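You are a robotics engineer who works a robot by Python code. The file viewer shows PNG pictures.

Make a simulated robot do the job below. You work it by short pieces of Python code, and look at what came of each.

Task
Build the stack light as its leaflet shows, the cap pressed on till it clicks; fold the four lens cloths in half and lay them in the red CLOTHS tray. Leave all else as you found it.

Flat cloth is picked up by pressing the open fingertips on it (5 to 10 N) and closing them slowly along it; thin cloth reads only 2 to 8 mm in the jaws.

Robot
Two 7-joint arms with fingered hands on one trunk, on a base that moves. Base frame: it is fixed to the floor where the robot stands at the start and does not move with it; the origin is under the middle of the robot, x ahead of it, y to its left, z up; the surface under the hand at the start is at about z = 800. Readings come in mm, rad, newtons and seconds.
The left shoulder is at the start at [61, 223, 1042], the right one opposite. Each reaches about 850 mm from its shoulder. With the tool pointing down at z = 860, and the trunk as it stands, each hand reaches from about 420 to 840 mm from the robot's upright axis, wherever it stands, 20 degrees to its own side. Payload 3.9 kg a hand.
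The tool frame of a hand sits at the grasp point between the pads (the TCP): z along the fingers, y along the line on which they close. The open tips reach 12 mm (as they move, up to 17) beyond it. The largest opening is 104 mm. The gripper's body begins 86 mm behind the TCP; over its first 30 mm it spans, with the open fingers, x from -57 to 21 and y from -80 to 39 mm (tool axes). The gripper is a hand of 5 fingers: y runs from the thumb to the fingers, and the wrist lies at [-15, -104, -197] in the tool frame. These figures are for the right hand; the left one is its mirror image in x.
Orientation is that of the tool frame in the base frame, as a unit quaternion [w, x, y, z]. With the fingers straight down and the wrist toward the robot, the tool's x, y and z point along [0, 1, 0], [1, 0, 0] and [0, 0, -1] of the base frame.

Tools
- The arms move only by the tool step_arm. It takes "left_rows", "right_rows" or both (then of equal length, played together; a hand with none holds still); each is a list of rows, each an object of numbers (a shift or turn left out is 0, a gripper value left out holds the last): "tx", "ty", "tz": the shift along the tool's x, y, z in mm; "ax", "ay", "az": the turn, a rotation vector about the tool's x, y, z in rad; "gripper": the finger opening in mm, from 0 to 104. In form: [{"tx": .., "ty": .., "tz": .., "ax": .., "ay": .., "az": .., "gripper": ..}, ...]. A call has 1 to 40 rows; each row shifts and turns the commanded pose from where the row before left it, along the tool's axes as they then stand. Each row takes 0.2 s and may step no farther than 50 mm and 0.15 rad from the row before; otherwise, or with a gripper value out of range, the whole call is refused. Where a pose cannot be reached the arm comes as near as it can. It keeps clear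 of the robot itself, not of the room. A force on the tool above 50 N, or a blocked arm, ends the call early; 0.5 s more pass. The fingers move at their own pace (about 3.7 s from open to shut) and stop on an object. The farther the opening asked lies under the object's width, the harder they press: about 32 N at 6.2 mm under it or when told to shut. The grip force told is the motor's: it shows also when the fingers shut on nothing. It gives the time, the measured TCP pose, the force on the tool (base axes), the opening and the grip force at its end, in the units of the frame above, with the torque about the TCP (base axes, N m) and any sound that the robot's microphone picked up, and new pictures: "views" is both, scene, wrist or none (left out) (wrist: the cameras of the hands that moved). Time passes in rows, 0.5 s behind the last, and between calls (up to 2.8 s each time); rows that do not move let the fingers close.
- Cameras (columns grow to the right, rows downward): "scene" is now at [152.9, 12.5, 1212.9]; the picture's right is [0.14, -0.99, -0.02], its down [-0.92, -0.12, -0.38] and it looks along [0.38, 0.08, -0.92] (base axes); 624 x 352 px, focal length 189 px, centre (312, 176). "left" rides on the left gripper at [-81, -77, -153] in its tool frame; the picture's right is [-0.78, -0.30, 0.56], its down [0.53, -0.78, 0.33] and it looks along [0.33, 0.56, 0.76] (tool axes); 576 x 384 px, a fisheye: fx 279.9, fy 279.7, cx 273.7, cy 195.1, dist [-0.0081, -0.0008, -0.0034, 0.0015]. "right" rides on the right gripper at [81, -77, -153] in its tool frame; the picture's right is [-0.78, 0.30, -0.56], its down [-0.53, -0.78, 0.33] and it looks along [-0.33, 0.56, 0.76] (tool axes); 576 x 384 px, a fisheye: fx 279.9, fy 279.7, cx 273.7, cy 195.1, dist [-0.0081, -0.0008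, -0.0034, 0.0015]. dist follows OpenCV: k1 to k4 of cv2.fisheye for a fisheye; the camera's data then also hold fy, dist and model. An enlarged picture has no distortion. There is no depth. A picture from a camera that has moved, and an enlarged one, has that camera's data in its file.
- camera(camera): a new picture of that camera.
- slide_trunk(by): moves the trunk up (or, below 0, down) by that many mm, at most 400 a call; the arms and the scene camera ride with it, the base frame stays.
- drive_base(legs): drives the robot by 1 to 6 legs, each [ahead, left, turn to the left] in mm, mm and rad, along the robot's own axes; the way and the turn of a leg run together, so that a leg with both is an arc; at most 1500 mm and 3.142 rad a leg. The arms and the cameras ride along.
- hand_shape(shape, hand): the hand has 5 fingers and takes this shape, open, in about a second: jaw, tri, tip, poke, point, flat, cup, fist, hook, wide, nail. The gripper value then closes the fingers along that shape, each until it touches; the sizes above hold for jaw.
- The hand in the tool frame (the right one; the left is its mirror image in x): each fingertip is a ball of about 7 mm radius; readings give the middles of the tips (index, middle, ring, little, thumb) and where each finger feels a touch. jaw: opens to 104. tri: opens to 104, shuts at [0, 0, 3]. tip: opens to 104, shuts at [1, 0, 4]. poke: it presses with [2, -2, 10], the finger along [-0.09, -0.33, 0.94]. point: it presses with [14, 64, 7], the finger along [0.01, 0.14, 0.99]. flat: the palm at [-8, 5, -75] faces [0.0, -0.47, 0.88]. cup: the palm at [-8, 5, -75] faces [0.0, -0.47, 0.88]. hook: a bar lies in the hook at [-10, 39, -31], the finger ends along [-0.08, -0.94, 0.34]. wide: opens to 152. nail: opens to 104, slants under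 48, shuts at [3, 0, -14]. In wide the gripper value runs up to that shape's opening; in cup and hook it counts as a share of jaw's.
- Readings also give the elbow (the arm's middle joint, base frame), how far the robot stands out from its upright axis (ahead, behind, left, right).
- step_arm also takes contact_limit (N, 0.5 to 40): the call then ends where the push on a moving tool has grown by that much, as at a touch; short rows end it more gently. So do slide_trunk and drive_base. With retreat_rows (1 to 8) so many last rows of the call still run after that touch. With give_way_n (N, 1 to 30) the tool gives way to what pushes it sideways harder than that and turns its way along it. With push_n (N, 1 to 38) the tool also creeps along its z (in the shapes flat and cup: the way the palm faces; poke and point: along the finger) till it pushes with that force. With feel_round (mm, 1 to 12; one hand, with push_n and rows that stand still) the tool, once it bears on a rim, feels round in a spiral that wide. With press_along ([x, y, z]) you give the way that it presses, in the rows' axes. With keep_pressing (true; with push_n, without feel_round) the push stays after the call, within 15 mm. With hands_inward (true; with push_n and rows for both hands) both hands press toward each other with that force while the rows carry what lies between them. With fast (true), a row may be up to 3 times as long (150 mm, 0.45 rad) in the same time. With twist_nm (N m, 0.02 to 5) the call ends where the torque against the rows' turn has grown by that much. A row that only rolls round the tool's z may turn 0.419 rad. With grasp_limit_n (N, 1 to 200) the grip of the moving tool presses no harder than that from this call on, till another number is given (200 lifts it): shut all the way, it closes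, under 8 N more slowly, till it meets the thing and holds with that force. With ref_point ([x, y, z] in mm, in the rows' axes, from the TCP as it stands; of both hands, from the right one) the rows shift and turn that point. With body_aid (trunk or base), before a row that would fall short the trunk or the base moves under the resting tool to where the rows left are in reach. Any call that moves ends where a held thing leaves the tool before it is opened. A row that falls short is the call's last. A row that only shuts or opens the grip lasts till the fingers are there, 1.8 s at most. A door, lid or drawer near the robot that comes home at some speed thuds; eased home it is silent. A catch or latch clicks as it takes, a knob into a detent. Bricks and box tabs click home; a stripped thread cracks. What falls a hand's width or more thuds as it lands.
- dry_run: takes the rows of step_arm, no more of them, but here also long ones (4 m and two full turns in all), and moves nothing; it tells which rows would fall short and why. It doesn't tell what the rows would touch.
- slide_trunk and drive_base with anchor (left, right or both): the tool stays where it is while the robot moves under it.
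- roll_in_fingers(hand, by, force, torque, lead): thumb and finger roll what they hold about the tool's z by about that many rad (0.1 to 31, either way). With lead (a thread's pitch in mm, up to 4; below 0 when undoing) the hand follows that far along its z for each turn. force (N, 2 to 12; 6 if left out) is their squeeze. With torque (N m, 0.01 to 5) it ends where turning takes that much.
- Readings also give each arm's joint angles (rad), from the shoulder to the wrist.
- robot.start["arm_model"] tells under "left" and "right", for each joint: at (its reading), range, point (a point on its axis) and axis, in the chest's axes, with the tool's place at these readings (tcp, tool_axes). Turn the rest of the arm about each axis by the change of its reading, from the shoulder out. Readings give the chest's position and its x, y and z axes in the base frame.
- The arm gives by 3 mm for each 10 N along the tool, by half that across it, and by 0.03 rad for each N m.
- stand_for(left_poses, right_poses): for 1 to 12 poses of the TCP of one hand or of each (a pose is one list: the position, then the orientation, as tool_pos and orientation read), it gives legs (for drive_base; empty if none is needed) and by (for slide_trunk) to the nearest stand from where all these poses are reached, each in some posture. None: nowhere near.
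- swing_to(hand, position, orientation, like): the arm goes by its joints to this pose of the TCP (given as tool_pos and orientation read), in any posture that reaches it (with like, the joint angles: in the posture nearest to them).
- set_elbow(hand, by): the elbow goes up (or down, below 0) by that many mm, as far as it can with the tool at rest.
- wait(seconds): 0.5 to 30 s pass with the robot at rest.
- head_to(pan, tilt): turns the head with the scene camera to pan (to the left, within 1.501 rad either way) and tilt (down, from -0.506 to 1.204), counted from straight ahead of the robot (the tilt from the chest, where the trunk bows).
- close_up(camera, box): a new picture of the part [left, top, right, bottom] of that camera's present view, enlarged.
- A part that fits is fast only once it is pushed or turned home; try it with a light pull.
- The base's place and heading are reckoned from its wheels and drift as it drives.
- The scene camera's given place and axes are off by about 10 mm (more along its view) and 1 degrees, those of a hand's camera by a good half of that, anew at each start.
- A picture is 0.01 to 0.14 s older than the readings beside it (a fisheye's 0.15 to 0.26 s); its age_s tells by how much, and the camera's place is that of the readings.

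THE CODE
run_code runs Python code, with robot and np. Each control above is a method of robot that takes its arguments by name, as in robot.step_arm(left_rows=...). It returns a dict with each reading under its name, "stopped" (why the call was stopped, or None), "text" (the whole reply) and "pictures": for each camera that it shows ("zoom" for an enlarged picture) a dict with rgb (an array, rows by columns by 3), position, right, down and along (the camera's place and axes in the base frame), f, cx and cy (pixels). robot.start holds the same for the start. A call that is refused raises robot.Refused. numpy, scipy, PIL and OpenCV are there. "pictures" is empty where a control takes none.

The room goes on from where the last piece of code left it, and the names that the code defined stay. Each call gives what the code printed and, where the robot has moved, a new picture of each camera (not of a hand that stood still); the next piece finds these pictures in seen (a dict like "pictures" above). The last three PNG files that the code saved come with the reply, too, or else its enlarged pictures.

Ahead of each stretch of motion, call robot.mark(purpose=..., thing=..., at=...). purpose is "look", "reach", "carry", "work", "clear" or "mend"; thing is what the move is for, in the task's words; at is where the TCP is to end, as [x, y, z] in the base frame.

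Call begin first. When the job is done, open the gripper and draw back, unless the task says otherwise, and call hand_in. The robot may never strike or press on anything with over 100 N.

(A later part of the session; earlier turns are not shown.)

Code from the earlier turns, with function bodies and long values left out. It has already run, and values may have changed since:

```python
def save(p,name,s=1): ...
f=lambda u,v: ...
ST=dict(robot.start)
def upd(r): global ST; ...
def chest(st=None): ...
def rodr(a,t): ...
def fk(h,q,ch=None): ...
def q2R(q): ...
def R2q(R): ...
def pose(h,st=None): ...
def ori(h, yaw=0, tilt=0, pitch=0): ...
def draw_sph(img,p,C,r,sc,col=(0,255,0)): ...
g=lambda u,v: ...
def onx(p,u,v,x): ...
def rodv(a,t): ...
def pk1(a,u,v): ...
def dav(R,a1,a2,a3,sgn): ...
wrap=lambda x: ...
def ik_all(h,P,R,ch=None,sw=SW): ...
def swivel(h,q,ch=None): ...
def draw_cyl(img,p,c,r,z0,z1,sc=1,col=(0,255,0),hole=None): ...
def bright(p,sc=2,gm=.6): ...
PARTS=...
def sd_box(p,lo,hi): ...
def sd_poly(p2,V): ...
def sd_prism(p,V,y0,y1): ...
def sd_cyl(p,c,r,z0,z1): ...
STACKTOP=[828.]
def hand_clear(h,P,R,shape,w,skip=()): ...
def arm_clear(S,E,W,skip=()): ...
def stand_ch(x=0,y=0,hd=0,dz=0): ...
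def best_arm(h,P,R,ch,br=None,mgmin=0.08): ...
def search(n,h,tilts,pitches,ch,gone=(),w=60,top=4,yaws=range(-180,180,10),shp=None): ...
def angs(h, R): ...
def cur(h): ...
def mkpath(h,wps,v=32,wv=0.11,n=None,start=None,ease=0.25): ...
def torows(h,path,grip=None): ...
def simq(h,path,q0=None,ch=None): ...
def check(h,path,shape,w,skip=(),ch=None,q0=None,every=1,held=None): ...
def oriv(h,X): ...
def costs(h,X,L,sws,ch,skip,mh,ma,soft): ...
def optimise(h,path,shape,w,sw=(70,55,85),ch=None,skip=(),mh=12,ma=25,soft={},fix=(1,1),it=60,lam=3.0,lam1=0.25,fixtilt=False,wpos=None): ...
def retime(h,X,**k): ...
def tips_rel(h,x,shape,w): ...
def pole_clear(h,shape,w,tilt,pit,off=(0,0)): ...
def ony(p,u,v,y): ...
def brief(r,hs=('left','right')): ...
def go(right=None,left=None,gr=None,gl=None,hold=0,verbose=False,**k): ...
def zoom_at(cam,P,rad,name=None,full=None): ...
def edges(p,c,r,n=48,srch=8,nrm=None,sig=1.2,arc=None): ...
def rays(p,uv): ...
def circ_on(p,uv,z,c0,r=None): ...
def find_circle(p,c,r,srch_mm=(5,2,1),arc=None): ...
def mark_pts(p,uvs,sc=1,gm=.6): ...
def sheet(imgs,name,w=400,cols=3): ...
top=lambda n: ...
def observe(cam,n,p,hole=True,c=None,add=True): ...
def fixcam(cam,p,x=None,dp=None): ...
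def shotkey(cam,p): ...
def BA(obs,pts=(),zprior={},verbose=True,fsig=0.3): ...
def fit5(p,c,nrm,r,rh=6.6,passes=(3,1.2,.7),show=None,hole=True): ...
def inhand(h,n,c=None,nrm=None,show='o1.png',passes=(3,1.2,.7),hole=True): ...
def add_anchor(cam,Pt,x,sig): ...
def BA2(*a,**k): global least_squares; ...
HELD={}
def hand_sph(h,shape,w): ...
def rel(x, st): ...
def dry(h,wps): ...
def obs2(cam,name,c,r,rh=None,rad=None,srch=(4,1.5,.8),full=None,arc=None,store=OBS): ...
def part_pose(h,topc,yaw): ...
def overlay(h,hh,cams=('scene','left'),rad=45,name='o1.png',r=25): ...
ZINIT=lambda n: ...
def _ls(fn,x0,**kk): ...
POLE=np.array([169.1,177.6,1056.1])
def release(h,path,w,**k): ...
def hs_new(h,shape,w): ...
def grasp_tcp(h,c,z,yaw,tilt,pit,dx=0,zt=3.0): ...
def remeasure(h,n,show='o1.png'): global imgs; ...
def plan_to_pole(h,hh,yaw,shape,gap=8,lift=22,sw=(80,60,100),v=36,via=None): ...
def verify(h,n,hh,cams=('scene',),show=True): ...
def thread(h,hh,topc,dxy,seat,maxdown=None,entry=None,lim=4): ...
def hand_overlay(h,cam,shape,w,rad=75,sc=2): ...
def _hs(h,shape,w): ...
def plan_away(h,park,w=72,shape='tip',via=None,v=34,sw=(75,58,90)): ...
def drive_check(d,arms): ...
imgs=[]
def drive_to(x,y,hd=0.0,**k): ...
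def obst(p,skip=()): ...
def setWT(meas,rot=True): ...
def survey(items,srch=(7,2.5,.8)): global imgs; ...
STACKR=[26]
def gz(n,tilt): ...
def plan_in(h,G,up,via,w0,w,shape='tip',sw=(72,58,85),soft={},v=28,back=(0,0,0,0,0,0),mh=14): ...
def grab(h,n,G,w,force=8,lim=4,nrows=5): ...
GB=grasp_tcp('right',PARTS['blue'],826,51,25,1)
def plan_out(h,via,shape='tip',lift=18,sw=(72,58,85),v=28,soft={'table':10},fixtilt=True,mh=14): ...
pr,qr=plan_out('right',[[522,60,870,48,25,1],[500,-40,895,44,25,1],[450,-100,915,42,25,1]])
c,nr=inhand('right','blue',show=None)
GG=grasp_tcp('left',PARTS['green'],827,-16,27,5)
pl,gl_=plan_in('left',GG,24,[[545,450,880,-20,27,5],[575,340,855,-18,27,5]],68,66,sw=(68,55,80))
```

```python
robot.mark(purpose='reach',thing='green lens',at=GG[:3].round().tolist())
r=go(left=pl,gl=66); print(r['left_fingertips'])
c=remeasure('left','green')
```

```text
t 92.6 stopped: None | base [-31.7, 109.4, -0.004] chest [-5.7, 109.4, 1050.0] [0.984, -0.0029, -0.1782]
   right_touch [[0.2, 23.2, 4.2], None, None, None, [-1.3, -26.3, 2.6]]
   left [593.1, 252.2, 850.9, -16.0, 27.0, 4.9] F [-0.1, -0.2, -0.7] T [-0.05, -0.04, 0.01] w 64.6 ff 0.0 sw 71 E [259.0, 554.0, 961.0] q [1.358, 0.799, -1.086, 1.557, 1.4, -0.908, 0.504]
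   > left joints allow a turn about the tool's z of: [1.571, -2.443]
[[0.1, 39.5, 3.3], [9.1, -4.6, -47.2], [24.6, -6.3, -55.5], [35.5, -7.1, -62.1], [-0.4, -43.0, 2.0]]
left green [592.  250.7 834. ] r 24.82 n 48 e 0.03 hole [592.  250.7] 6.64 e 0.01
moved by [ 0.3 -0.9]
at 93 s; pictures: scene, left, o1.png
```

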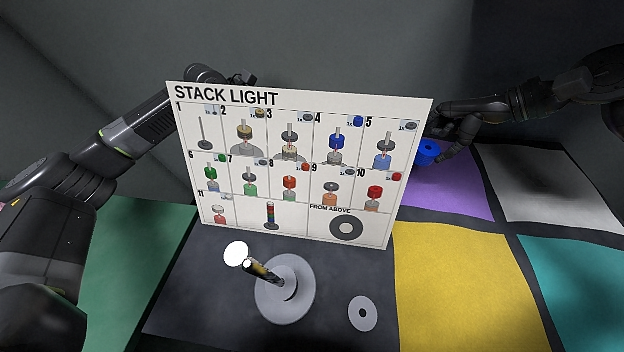

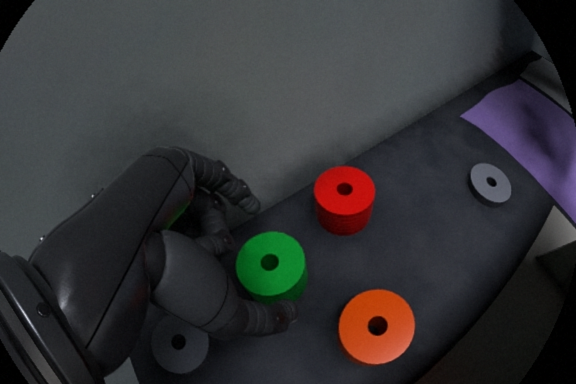

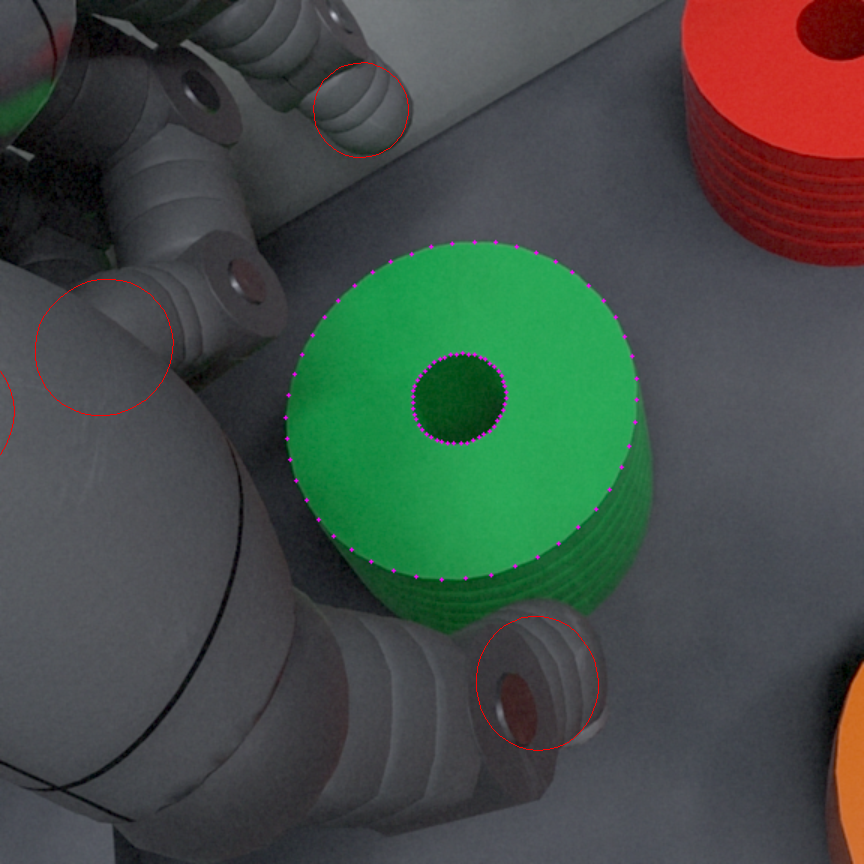

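```python
PARTS['green'][:2]=c[:2]
GG=grasp_tcp('left',PARTS['green'],826.5,-16,27,4)
r,c,nr=grab('left','green',GG,66)
PARTS.pop('green'); HELD['left']=(25,34)
pl,ql=plan_out('left',[[572,340,868,-20,27,4],[535,430,895,-26,27,4],[470,480,930,-32,27,4]],sw=(70,56,82))
drive_check((-240,0),{'left':(pl[-1],ql,'tip'),'right':(cur('right'),ST['right_joint angles'],'tip')})
```

```text
t 94.1 stopped: None | base [-31.7, 109.4, -0.004] chest [-5.7, 109.5, 1050.0] [0.984, -0.0029, -0.1783]
   right_touch [[-0.4, 22.9, 4.3], None, None, None, [-0.7, -25.7, 3.4]]
   left [592.7, 252.1, 826.1, -16.1, 26.7, 4.2] F [0.3, -0.2, -0.6] T [-0.03, 0.01, -0.01] w 64.6 ff 0.1 sw 72 E [258.0, 552.0, 951.0] q [1.321, 0.789, -1.096, 1.541, 1.382, -0.881, 0.49]
   > left joints allow a turn about the tool's z of: [1.571, -2.443]
t 96.1 stopped: None | base [-31.7, 109.4, -0.004] chest [-5.8, 109.4, 1050.0] [0.984, -0.0028, -0.1781]
   left_mean force [0.04, -0.41, -0.44]
   left_touch [[0.5, 23.3, 4.5], None, None, None, [1.5, -25.5, 2.6]]
   right_mean force [0.0, -0.26, -0.16]
   right_touch [[0.0, 22.5, 4.4], None, None, None, [-0.7, -26.6, 2.9]]
   left [592.3, 252.6, 826.2, -16.0, 26.9, 3.7] F [-0.2, -0.6, 0.1] T [0.03, -0.02, 0.06] w 43.7 ff 8.1 sw 72 E [259.0, 552.0, 952.0] q [1.323, 0.787, -1.096, 1.534, 1.391, -0.89, 0.487]
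[[0.0, 28.0, 3.9], [8.9, -4.2, -54.8], [25.7, -7.8, -61.9], [36.1, -7.2, -68.7], [-0.7, -29.9, 3.2]]
left green top centre [591.39 251.37 833.  ] axis lean deg [-0.6   0.24] inl 0.98 e 0.025 | tool [-4.49 -0.35 -5.52] [-0.4508  0.0535 -0.891 ]
0 [592, 253, 826, -16, 27, 4] table:-1 wall:9 | sw 72 arm green:24 leaf:34 leaf:29 | j4 0.99
2 [591, 255, 845, -16, 27, 4] wall:10 table:17 | sw 71 arm leaf:28 leaf:31 leaf:25 | j4 0.98
4 [581, 284, 875, -19, 27, 4] wall:19 sp4:42 | sw 71 arm leaf:37 leaf:39 leaf:37 | j4 0.97
6 [564, 325, 896, -22, 27, 4] leaf:30 wall:33 | sw 70 arm green:55 leaf:64 leaf:65 | j6 0.94
8 [543, 367, 910, -25, 27, 4] leaf:22 wall:52 | sw 70 arm green:63 leaf:99 leaf:100 | j6 0.87
10 [518, 408, 919, -28, 27, 4] leaf:48 wall:76 | sw 70 arm green:70 leaf:135 leaf:135 | j6 0.80
12 [492, 449, 925, -30, 27, 4] leaf:88 table:101 | sw 71 arm green:78 pole:137 pole:137 | j6 0.73
14 [474, 475, 929, -32, 27, 4] table:112 leaf:118 | sw 72 arm green:84 pole:137 pole:137 | j6 0.67
15 [470, 480, 930, -32, 27, 4] table:115 wall:122 | sw 72 arm green:85 pole:137 pole:137 | j6 0.66
every row is in reach
left [470. 480. 930.] table:115 arm pole:137 E [ 134.  641. 1010.] | right [ 450. -101.  916.] shelf:61 arm shelf:66 E [ 187. -402. 1011.]
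left [430. 480. 930.] leaf:100 arm green:158 E [  94.  641. 1010.] | right [ 410. -101.  916.] shelf:61 arm shelf:66 E [ 147. -402. 1011.]
left [390. 480. 930.] leaf:81 arm green:158 E [  54.  641. 1010.] | right [ 370. -101.  916.] leaf:56 arm shelf:66 E [ 107. -402. 1011.]
left [350. 480. 930.] leaf:70 arm green:158 E [  14.  641. 1010.] | right [ 330. -101.  916.] leaf:43 arm shelf:66 E [  67. -402. 1011.]
left [310. 480. 930.] leaf:64 arm green:158 E [ -26.  641. 1010.] | right [ 290. -101.  916.] leaf:34 arm shelf:77 E [  27. -402. 1011.]
left [270. 480. 930.] leaf:63 arm green:158 E [ -66.  641. 1010.] | right [ 250. -101.  916.] leaf:39 arm shelf:99 E [ -13. -402. 1011.]
left [230. 480. 930.] leaf:74 arm green:158 E [-106.  641. 1010.] | right [ 210. -101.  916.] leaf:60 arm shelf:128 E [ -53. -402. 1011.]
at 96 s; pictures: scene, left, o1.png
```

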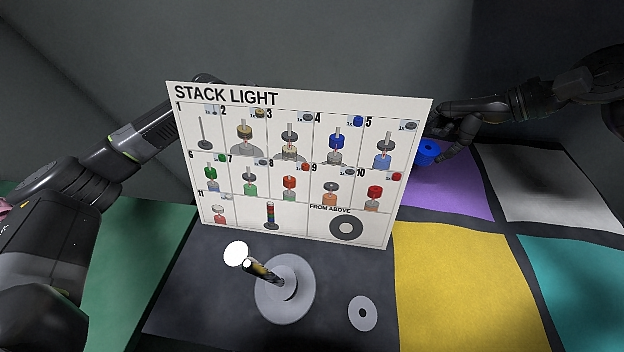

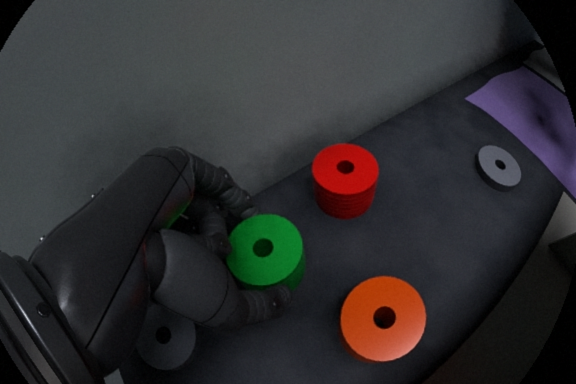

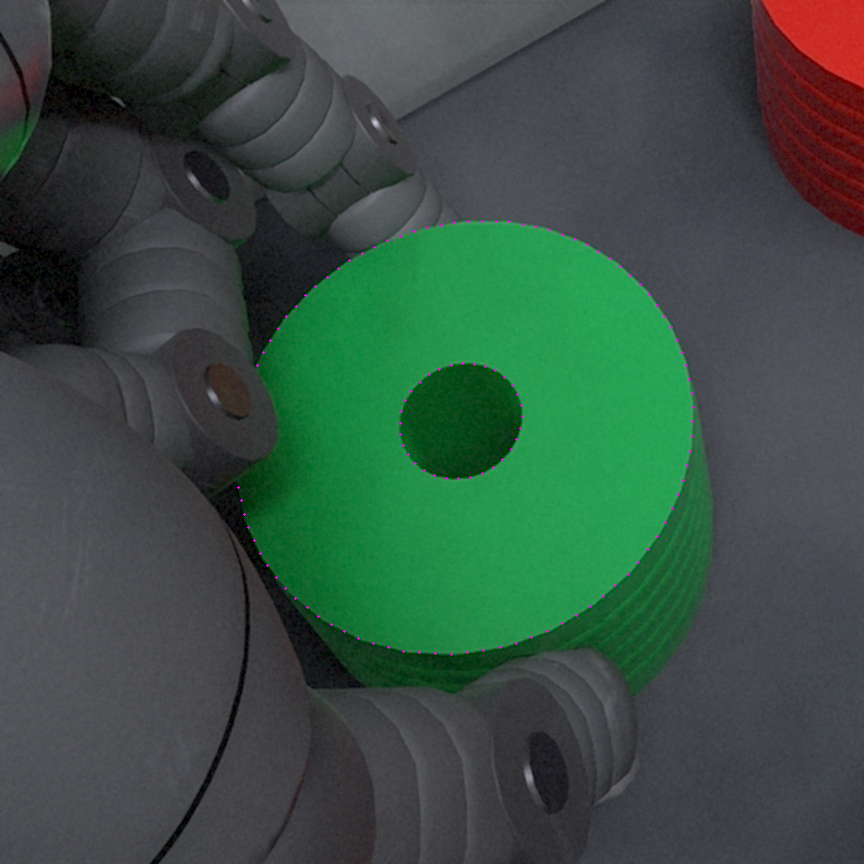

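```python
robot.mark(purpose='carry',thing='green lens',at=[470,480,930])
r=go(left=pl)
if not r['stopped']:
    robot.mark(purpose='carry',thing='blue lens',at=[170,178,902])
    r=drive_to(-272,105,ST['robot x, y, heading'][2])
    m=survey([('scene','pole'),('scene','sp2'),('scene','cap'),('right','sp2'),('right','pole'),('left','pole'),('left','cap')]); setWT(m,rot=False)
```

```text
t 100.0 stopped: None | base [-31.7, 109.4, -0.004] chest [-6.1, 110.4, 1049.3] [0.9839, -0.003, -0.1786]
   left_touch [[-0.7, 22.5, 4.2], None, None, None, [1.5, -25.8, 3.9]]
   right_touch [[0.2, 23.2, 3.8], None, None, None, [-1.0, -26.3, 3.2]]
   left [469.9, 480.2, 928.8, -31.9, 27.3, 4.2] F [0.0, -0.3, -1.4] T [-0.08, -0.03, -0.01] w 43.7 ff 8.2 sw 72 E [133.0, 643.0, 1007.0] q [1.269, 1.288, -0.799, 1.475, 2.082, -1.344, -0.272]
   > left joints allow a turn about the tool's z of: [1.047, -2.967]
t 102.5 stopped: None | base [-267.6, 102.2, 0.005] chest [-244.4, 105.8, 1049.3] [0.9839, 0.0017, -0.179]
   left_touch [[0.7, 22.8, 4.6], None, None, None, [0.6, -24.8, 3.2]]
   right_touch [[0.5, 23.3, 3.9], None, None, None, [-1.9, -26.2, 3.3]]
   left [229.9, 477.6, 928.2, -31.6, 27.2, 4.4] F [0.3, -0.2, -1.1] T [-0.06, 0.02, -0.02] w 43.7 ff 8.6 sw 72 E [-109.0, 639.0, 1007.0] q [1.267, 1.29, -0.798, 1.478, 2.082, -1.339, -0.274]
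   right [213.0, -102.2, 916.2, 42.4, 25.0, 0.5] F [-0.1, -0.5, -0.7] T [0.11, -0.01, 0.0] w 43.7 ff 8.1 sw 76 E [-49.0, -404.0, 1011.0] q [1.494, 1.115, -1.094, 1.785, 1.951, -1.197, 0.017]
   > stands out: [560.0, 430.0, 600.0, 580.0]
scene pole [169.4 173.5 876. ] r 25.89 n 45 e 0.04
scene sp2 [141.8  28.5 810. ] r 25.93 n 48 e 0.03
scene cap [215.9 286.3 818. ] r 24.88 n 48 e 0.02
right sp2 [142.   27.8 810. ] r 25.84 n 48 e 0.03
right pole [169.3 171.3 876. ] r 25.74 n 44 e 0.03
left pole [169. 176. 876.] r 25.84 n 45 e 0.03
left cap [215.5 288.1 818. ] r 24.81 n 48 e 0.03
drift 0.0 [ 2.5 -2.3] res {'pole': np.float64(0.6), 'sp2': np.float64(0.8), 'cap': np.float64(0.5)}
at 103 s; pictures: scene, right, left, o1.png
```

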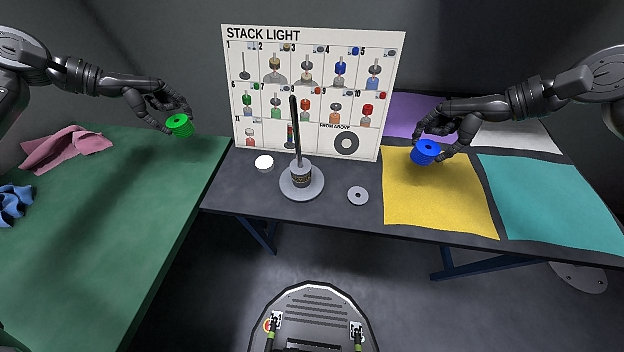

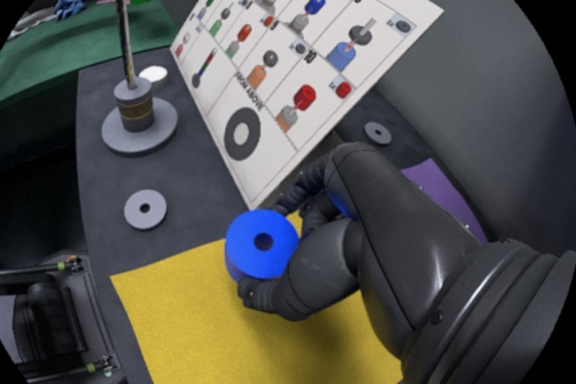

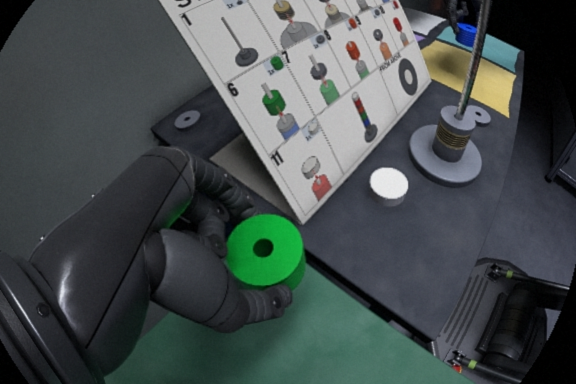

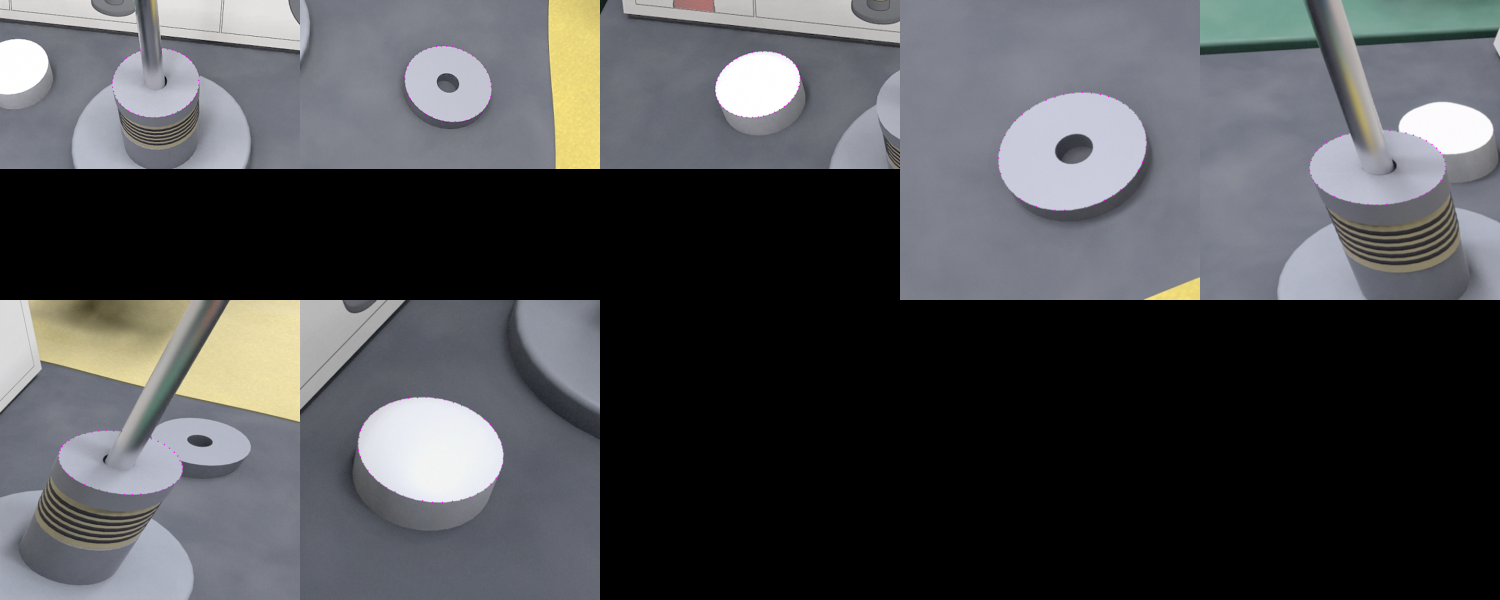

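```python
def poletip(show='o2.png'):
    global imgs
    imgs=[]; c=obs2('scene','p',POLE,3,full={'scene':robot.camera(camera='scene')['pictures']['scene']},store=[],rad=12,srch=(2,1,.5))
    if show: save(imgs[-1],show)
    return c
ct=poletip(); POLE[:2]=ct[:2]
c,nr=inhand('right','blue',show=None)
pr=plan_to_pole('right',34,42,'tip',lift=0,via=[[198,-25,1025,42,25,1]])
```

```text
scene p [ 169.6  174.6 1056.1] r 2.97 n 45 e 0.03
right blue top centre [ 210.38 -100.91  923.96] axis lean deg [ 0.06 -0.07] inl 0.95 e 0.025 | tool [ 5.87 -1.05 -5.72] [ 0.4192  0.0104 -0.9078]
0 [213, -102, 916, 42, 25, 0] leaf:72 table:90 | sw 76 arm table:89 shelf:126 shelf:126 | j4 0.73
2 [210, -90, 941, 42, 25, 1] leaf:79 shelf:108 | sw 74 arm table:91 shelf:115 shelf:115 | j4 0.72
4 [204, -58, 990, 42, 25, 1] shelf:95 leaf:96 | sw 71 arm table:102 shelf:103 shelf:103 | j4 0.70
6 [197, -16, 1033, 42, 25, 1] shelf:92 leaf:112 | sw 70 arm shelf:106 shelf:106 shelf:106 | j6 0.69
8 [190, 38, 1067, 42, 25, 1] shelf:97 pole:107 | sw 71 arm shelf:112 shelf:112 shelf:112 | j6 0.67
10 [183, 97, 1093, 42, 25, 1] pole:49 shelf:119 | sw 74 arm shelf:126 shelf:126 shelf:126 | j6 0.68
12 [175, 154, 1104, 42, 25, 1] pole:22 shelf:152 | sw 77 arm shelf:145 shelf:149 shelf:156 | j6 0.71
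14 [172, 173, 1090, 42, 25, 1] pole:15 shelf:164 | sw 79 arm shelf:150 shelf:154 shelf:163 | j6 0.74
every row is in reach
at 103 s; pictures: scene, o2.png
```

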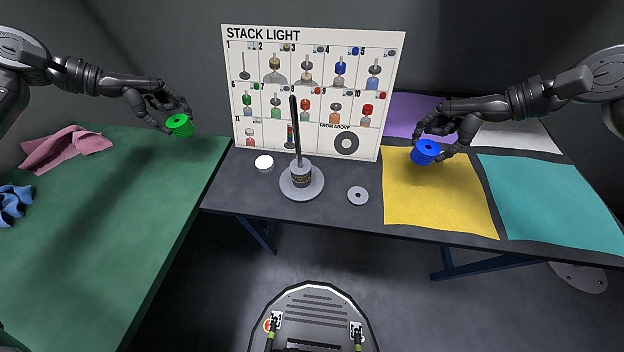

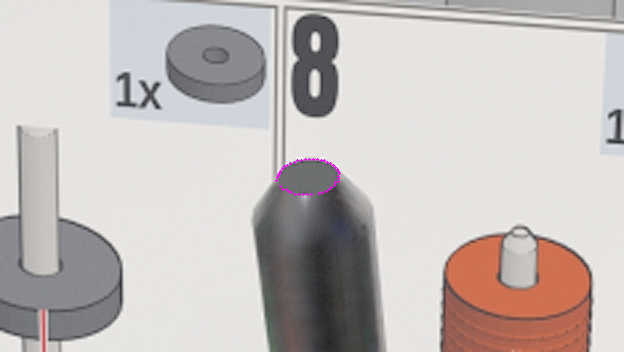

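```python
robot.mark(purpose='carry',thing='blue lens',at=[172,173,902])
r=go(right=pr)
c,nr,out=verify('right','blue',34)
```

```text
t 105.7 stopped: None | base [-267.6, 102.2, 0.005] chest [-244.4, 107.2, 1049.6] [0.9839, 0.0015, -0.1786]
   left_touch [[-0.6, 23.5, 5.4], None, None, None, [1.7, -25.3, 3.0]]
   right_touch [[-0.4, 22.5, 4.2], None, None, None, [-1.3, -27.0, 2.6]]
   right [171.9, 173.8, 1090.6, 41.8, 24.8, 0.8] F [0.2, 0.2, -0.7] T [0.02, 0.02, 0.04] w 43.7 ff 8.3 sw 78 E [90.0, -232.0, 1123.0] q [1.983, 0.415, -1.157, 1.695, 1.754, -1.269, 0.803]
   > right joints allow a turn about the tool's z of: [2.094, -1.92]
right blue top centre [ 169.32  175.05 1098.27] axis lean deg [-0.15  0.05] inl 0.93 e 0.019 | tool [ 5.89 -1.09 -5.79] [ 0.4209  0.0134 -0.907 ]
  scene [ 170.62  174.87 1098.33] [-0.17  0.21] 0.93 0.033 bottom off pole [1.14 0.13]
at 106 s; pictures: scene, right, o1.png
```

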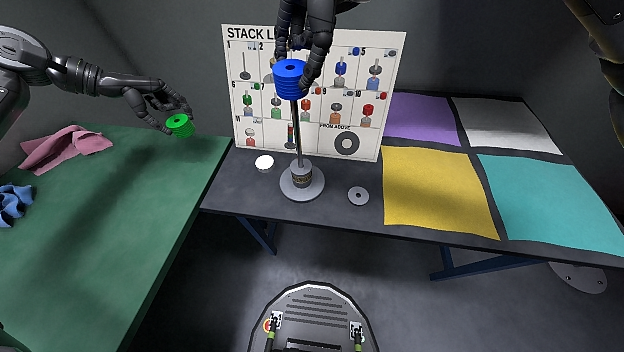

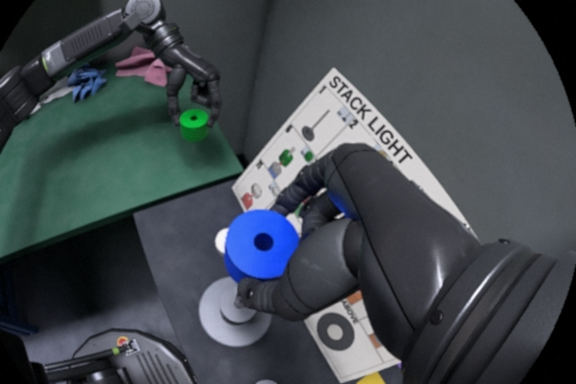

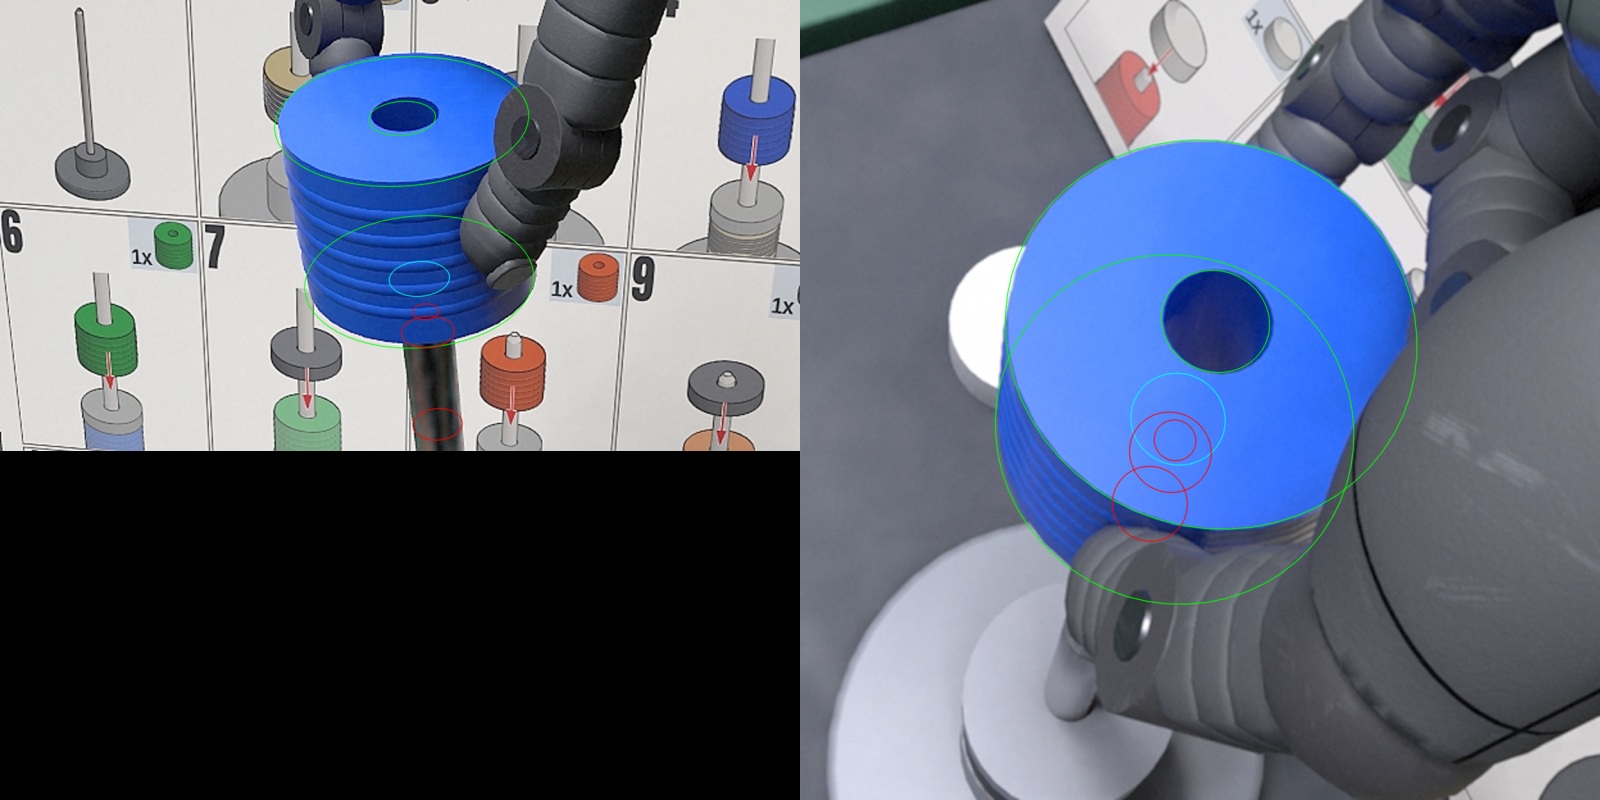

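```python
r=thread('right',34,c,(-0.7,-0.2),876)
c,nr=inhand('right','blue')
```

```text
t 107.2 stopped: None | base [-267.6, 102.2, 0.005] chest [-244.5, 107.1, 1049.7] [0.9839, 0.0015, -0.1785]
   left_touch [[0.2, 23.2, 3.6], None, None, None, [0.8, -25.1, 2.7]]
   right_touch [[-0.1, 22.7, 3.4], None, None, None, [-1.2, -25.9, 2.8]]
   right [170.7, 173.4, 1068.9, 41.8, 24.9, 0.8] F [0.2, -0.8, -0.4] T [0.11, 0.01, 0.04] w 43.7 ff 7.9 sw 78 E [91.0, -238.0, 1110.0] q [1.943, 0.433, -1.171, 1.745, 1.719, -1.239, 0.817]
   > right joints allow a turn about the tool's z of: [2.269, -2.094]
t 110.2 stopped: None | base [-267.6, 102.2, 0.005] chest [-244.8, 107.0, 1050.3] [0.9841, 0.0015, -0.1776]
   left_touch [[0.4, 23.3, 3.8], None, None, None, [0.7, -25.4, 3.7]]
   right_touch [[0.1, 22.8, 4.9], None, None, None, [-1.1, -25.3, 2.9]]
   right [171.0, 173.5, 902.8, 41.8, 24.9, 0.8] F [0.2, -0.3, -0.4] T [0.05, 0.02, 0.04] w 43.7 ff 8.1 sw 81 E [87.0, -262.0, 1022.0] q [1.66, 0.517, -1.365, 1.936, 1.407, -0.988, 0.855]
   > right joints allow a turn about the tool's z of: [2.967, -3.142]
right blue top centre [168.38 174.89 910.5 ] axis lean deg [-0.37 -0.04] inl 0.82 e 0.047 | tool [ 5.9  -1.05 -5.74] [ 0.4228  0.0092 -0.9062]
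at 110 s; pictures: scene, right, o1.png
```

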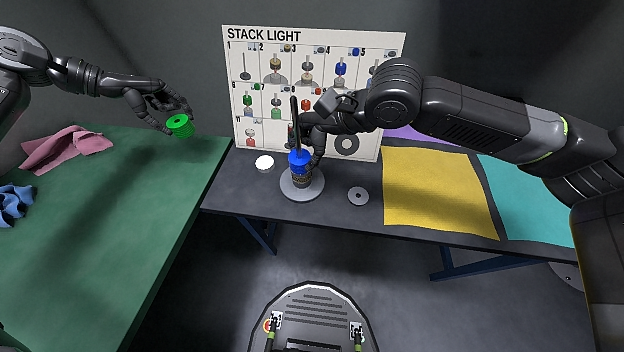

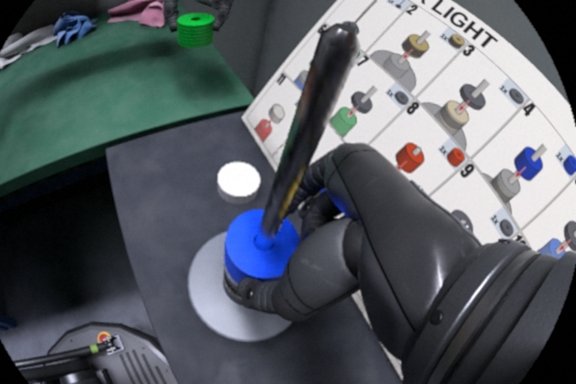

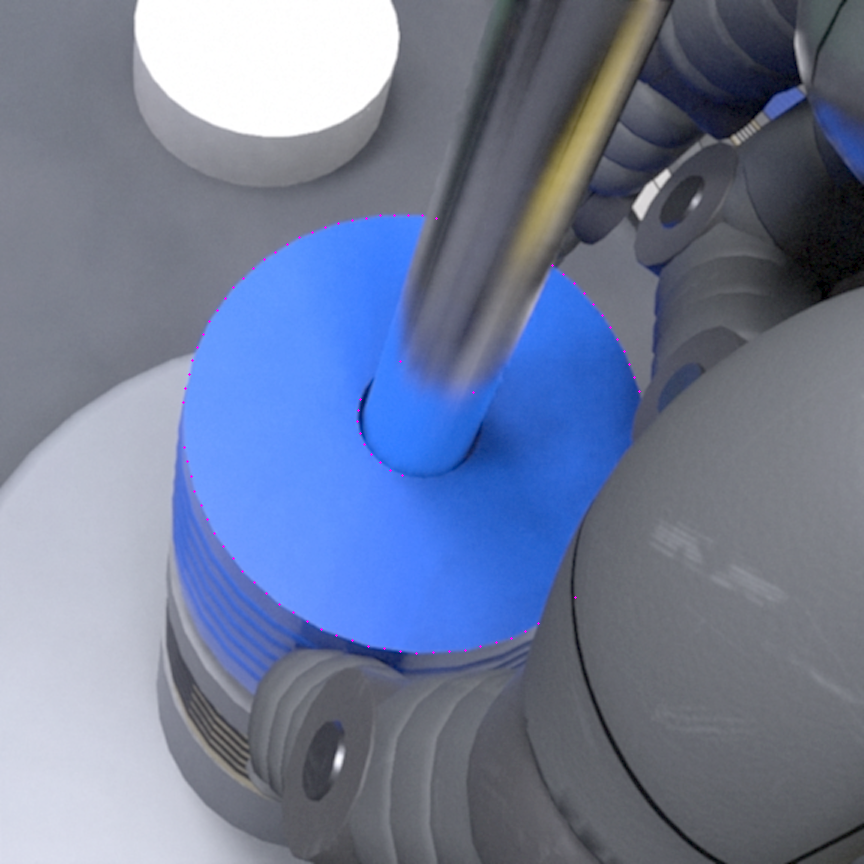

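```python
HELD.pop('right'); STACKTOP[0]=910.; STACKR[0]=25
GS=grasp_tcp('right',PARTS['sp2'],810.8,30,26,0,0.5)
pr,qr=plan_away('right',GS+[0,0,20,0,0,0],w=70,via=[[160,60,880,35,26,0]],v=26)
check('right',mkpath('right',[GS],start=pr[-1],n=2,ease=0),'tip',70,q0=qr);
```

```text
0 [171, 174, 903, 42, 25, 1] base:9 pole:11 | sw 81 arm table:71 pole:102 pole:102 | j4 0.59
2 [187, 156, 908, 42, 25, 1] base:15 pole:35 | sw 80 arm table:74 pole:119 pole:119 | j4 0.62
4 [195, 112, 898, 39, 25, 1] base:34 leaf:39 | sw 80 arm table:65 leaf:157 leaf:157 | j4 0.58
6 [178, 75, 873, 36, 25, 0] leaf:39 gus:46 | sw 82 arm table:52 table:155 leaf:167 | j4 0.46
8 [156, 43, 845, 32, 26, 0] sp2:25 table:35 | sw 83 arm table:57 table:152 table:176 | j4 0.34
10 [144, 27, 831, 30, 26, 0] sp2:16 table:20 | sw 85 arm table:69 table:155 table:162 | j4 0.28
every row is in reach
0 [144, 27, 831, 30, 26, 0] sp2:16 table:20 | sw 85 arm table:69 table:155 table:162 | j4 0.28
1 [144, 27, 821, 30, 26, 0] sp2:9 table:10 | sw 85 arm table:70 table:149 table:152 | j4 0.29
2 [144, 27, 811, 30, 26, 0] table:-0 sp2:7 | sw 85 arm table:71 table:141 table:142 | j4 0.29
at 110 s; pictures: scene
```

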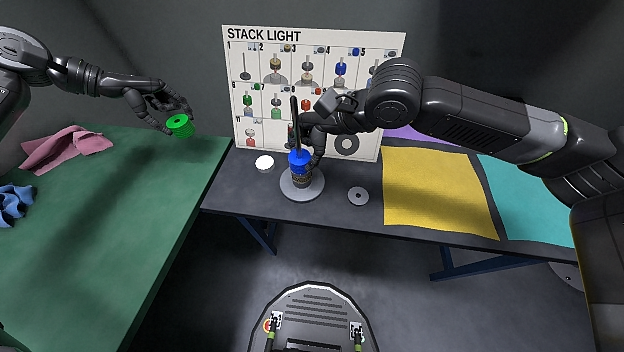

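```python
robot.mark(purpose='reach',thing='second spacer',at=GS[:3].round().tolist())
r=release('right',pr,70); print(r['right_fingertips'])
c=remeasure('right','sp2')
```

```text
t 113.9 stopped: None | base [-267.6, 102.2, 0.005] chest [-244.6, 106.2, 1048.4] [0.9837, 0.0017, -0.1798]
   left_touch [[0.2, 22.6, 3.8], None, None, None, [1.2, -25.1, 3.4]]
   right [143.7, 26.7, 831.7, 30.4, 25.7, 0.1] F [-0.1, -0.4, -0.1] T [0.07, -0.03, 0.02] w 70.4 ff 0.1 sw 84 E [-26.0, -387.0, 993.0] q [1.464, 1.026, -1.382, 2.241, 1.283, -0.855, 0.869]
   > right joints allow a turn about the tool's z of: [2.269, -3.665]
[[-0.2, 40.7, 3.4], [-8.9, -3.8, -47.2], [-24.9, -7.3, -55.8], [-36.1, -8.2, -61.2], [0.5, -42.9, 2.7]]
right sp2 [141.1  28.6 810. ] r 25.93 n 44 e 0.04 hole [141.2  28.6] 6.64 e 0.01
moved by [-0.7  0.4]
at 114 s; pictures: scene, right, o1.png
```

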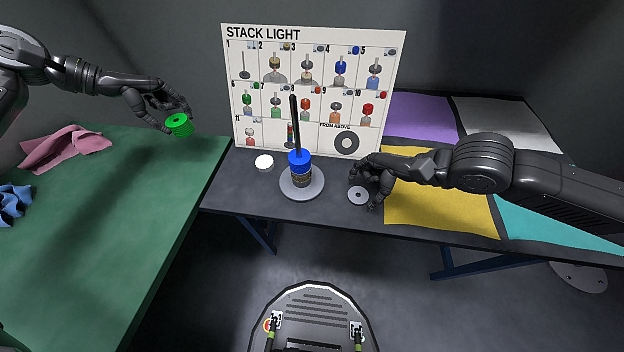

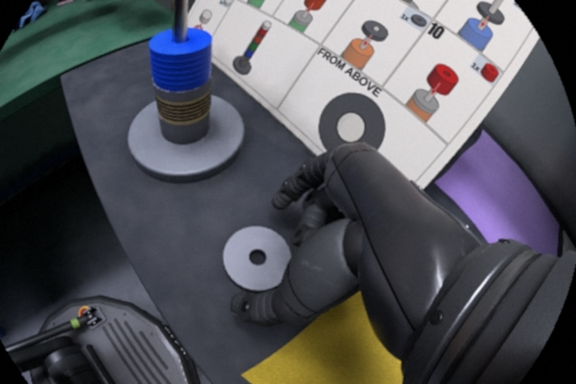

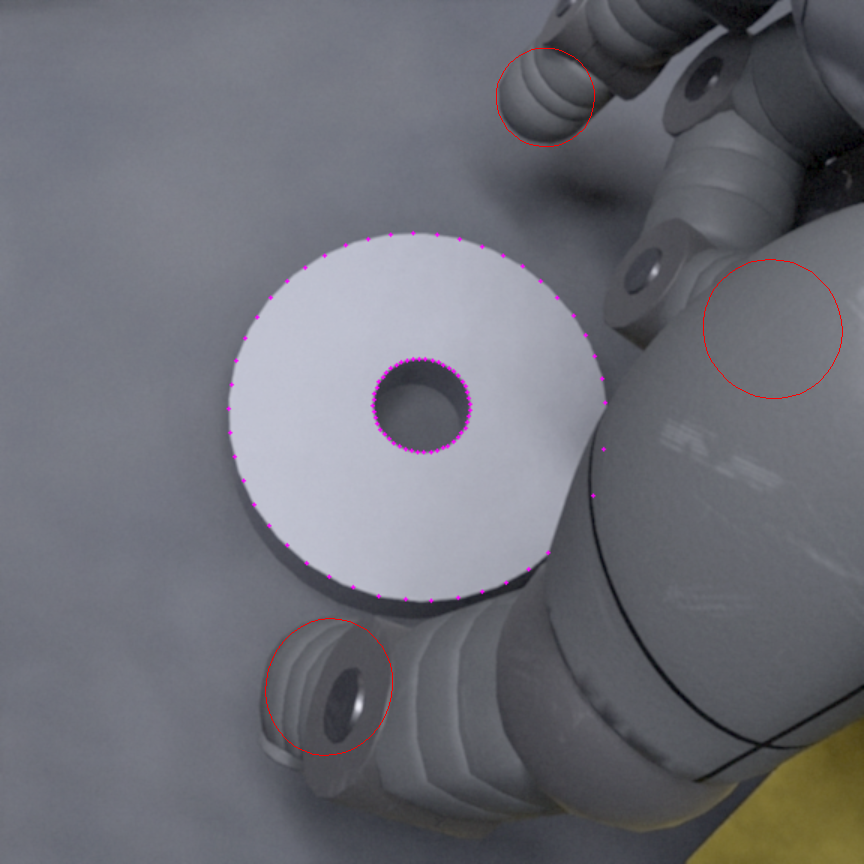

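```python
def grab(h,n,G,w,force=8,lim=4,nrows=5):
    r=go(**{h:mkpath(h,[G],n=nrows),'g'+h[0]:w},contact_limit=lim)
    if r['stopped'] and cur(h)[2]-G[2]>2.5: return r,None,None
    r=upd(robot.step_arm(**{h+'_rows':[dict(gripper=0)]+[dict(tx=0)]*1},grasp_limit_n=force)); brief(r,[h]); print(r[h+'_fingertips'])
    c,nr=inhand(h,n,top(n),hole=n!='cap'); return r,c,nr
PARTS['sp2'][:2]=c[:2]
GS=grasp_tcp('right',PARTS['sp2'],811.0,30,26,0,0.5)
r,c,nr=grab('right','sp2',GS,70,force=7)
if c is not None:
    PARTS.pop('sp2'); HELD['right']=(26,10)
    pr=plan_to_pole('right',10,42,'tip')
```

```text
t 115.4 stopped: None | base [-267.6, 102.2, 0.005] chest [-245.3, 106.2, 1049.7] [0.9841, 0.0016, -0.1777]
   left_touch [[0.0, 23.1, 4.2], None, None, None, [0.7, -24.8, 3.0]]
   right_touch [None, None, None, None, [-5.8, -48.1, 11.3]]
   right [143.4, 27.2, 812.0, 30.0, 26.1, 0.1] F [0.6, -1.4, 2.4] T [0.0, 0.09, 0.09] w 70.4 ff 0.1 sw 85 E [-28.0, -387.0, 987.0] q [1.428, 1.025, -1.421, 2.229, 1.225, -0.808, 0.88]
   > right joints allow a turn about the tool's z of: [2.269, -3.665]
t 117.8 stopped: None | base [-267.6, 102.2, 0.005] chest [-245.2, 106.2, 1049.6] [0.9841, 0.0016, -0.1779]
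   left_mean force [0.36, -0.43, -0.87]
   left_touch [[0.5, 22.5, 4.2], None, None, None, [0.6, -24.7, 2.7]]
   right_mean force [0.15, -0.78, 2.53]
   right_touch [[-0.7, 22.5, 5.3], None, None, None, [-0.5, -31.0, 4.3]]
   right [143.5, 27.1, 812.1, 29.9, 26.2, 0.1] F [0.2, -0.7, 2.5] T [0.01, 0.05, 0.04] w 44.9 ff 6.8 sw 85 E [-28.0, -387.0, 987.0] q [1.428, 1.025, -1.421, 2.229, 1.225, -0.808, 0.881]
[[-0.3, 26.2, 4.4], [-9.5, -3.7, -55.5], [-24.2, -7.0, -62.3], [-35.5, -8.0, -68.3], [0.6, -34.4, 3.3]]
right sp2 top centre [139.31  27.52 809.51] axis lean deg [-0.34 -0.11] inl 0.95 e 0.021 | tool [ 1.28 -3.45  3.44] [ 0.4413 -0.0046 -0.8973]
0 [144, 27, 812, 30, 26, 0] table:-1 foot:34 | sw 85 arm table:71 table:141 table:142 | j4 0.29
2 [144, 27, 838, 30, 26, 0] table:25 leaf:51 | sw 85 arm table:69 table:158 table:168 | j4 0.28
4 [145, 33, 900, 32, 26, 0] leaf:84 table:88 | sw 82 arm table:72 table:179 shelf:212 | j4 0.29
6 [148, 50, 974, 35, 26, 0] base:94 pole:95 | sw 79 arm table:101 shelf:172 shelf:172 | j4 0.40
8 [153, 75, 1037, 39, 26, 0] pole:68 base:128 | sw 77 arm table:144 shelf:152 shelf:152 | j4 0.55
10 [160, 106, 1078, 42, 26, 0] pole:40 shelf:140 | sw 77 arm shelf:147 shelf:147 shelf:147 | j4 0.70
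12 [170, 156, 1090, 42, 26, 0] pole:22 shelf:152 | sw 80 arm shelf:146 shelf:149 shelf:157 | j6 0.76
14 [174, 175, 1077, 42, 26, 0] pole:16 leaf:154 | sw 81 arm shelf:147 shelf:150 shelf:159 | j6 0.79
every row is in reach
at 118 s; pictures: scene, right, o1.png
```

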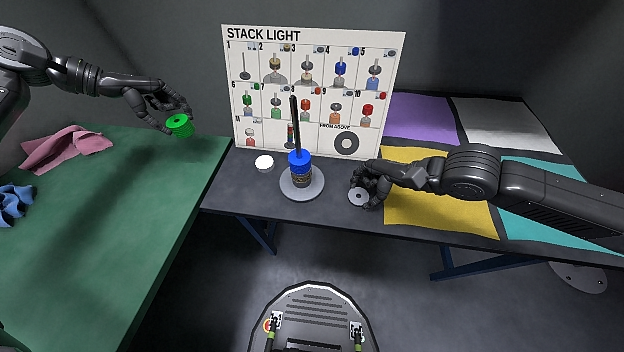

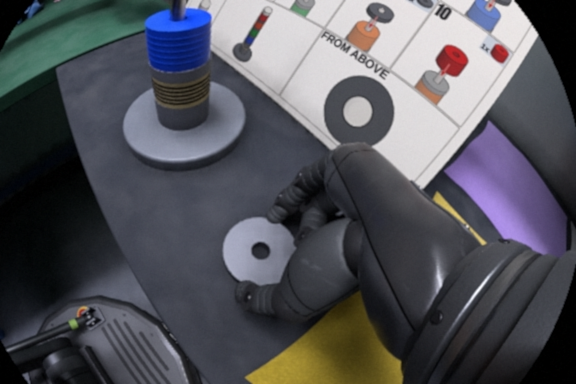

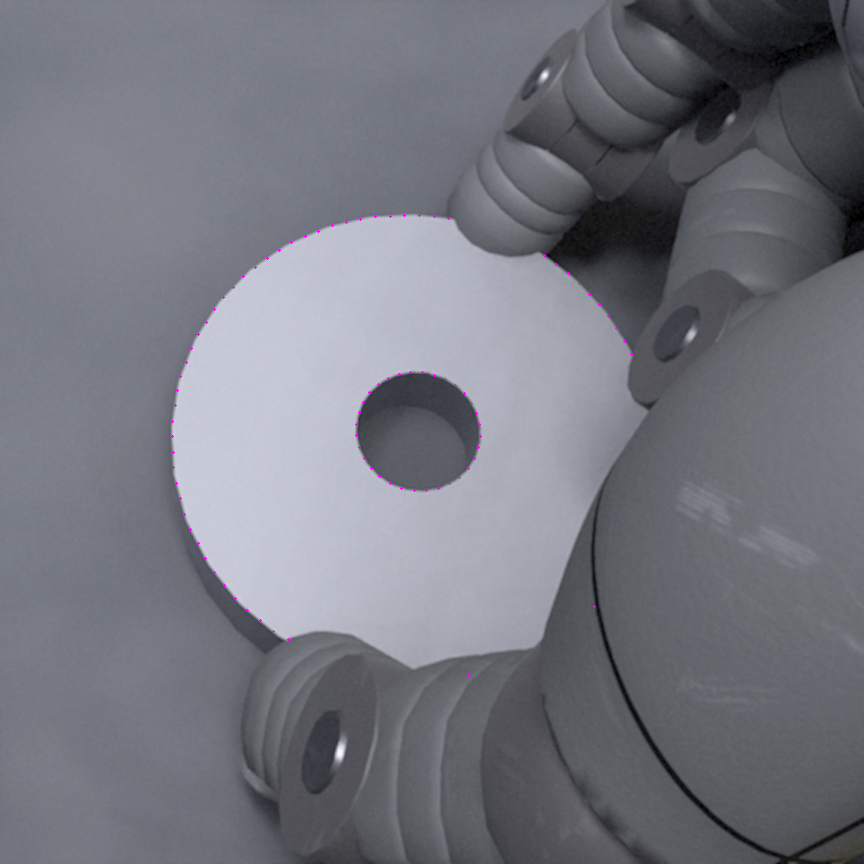

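```python
robot.mark(purpose='carry',thing='second spacer',at=[174,175,923])
r=go(right=retime('right',pr,v=30))
c,nr,out=verify('right','sp2',10)
```

```text
t 121.6 stopped: None | base [-267.6, 102.2, 0.005] chest [-244.3, 107.2, 1049.5] [0.9839, 0.0015, -0.1789]
   left_touch [[0.0, 23.0, 4.3], None, None, None, [1.7, -24.9, 2.9]]
   right_touch [[0.2, 21.9, 3.6], None, None, None, [-0.2, -29.3, 2.6]]
   right [174.5, 176.1, 1075.0, 41.9, 26.1, -0.6] F [0.2, -0.4, -0.1] T [0.05, 0.01, 0.03] w 44.6 ff 6.8 sw 81 E [89.0, -235.0, 1122.0] q [1.988, 0.426, -1.216, 1.695, 1.785, -1.22, 0.794]
   > right joints allow a turn about the tool's z of: [2.094, -2.094]
right sp2 top centre [ 170.56  175.52 1072.48] axis lean deg [-0.03  0.22] inl 0.88 e 0.030 | tool [ 1.06 -3.49  3.26] [ 0.4417 -0.0074 -0.8971]
  scene [ 172.01  175.05 1072.25] [0.02 0.46] 0.85 0.027 bottom off pole [2.42 0.36]
at 122 s; pictures: scene, right, o1.png
```

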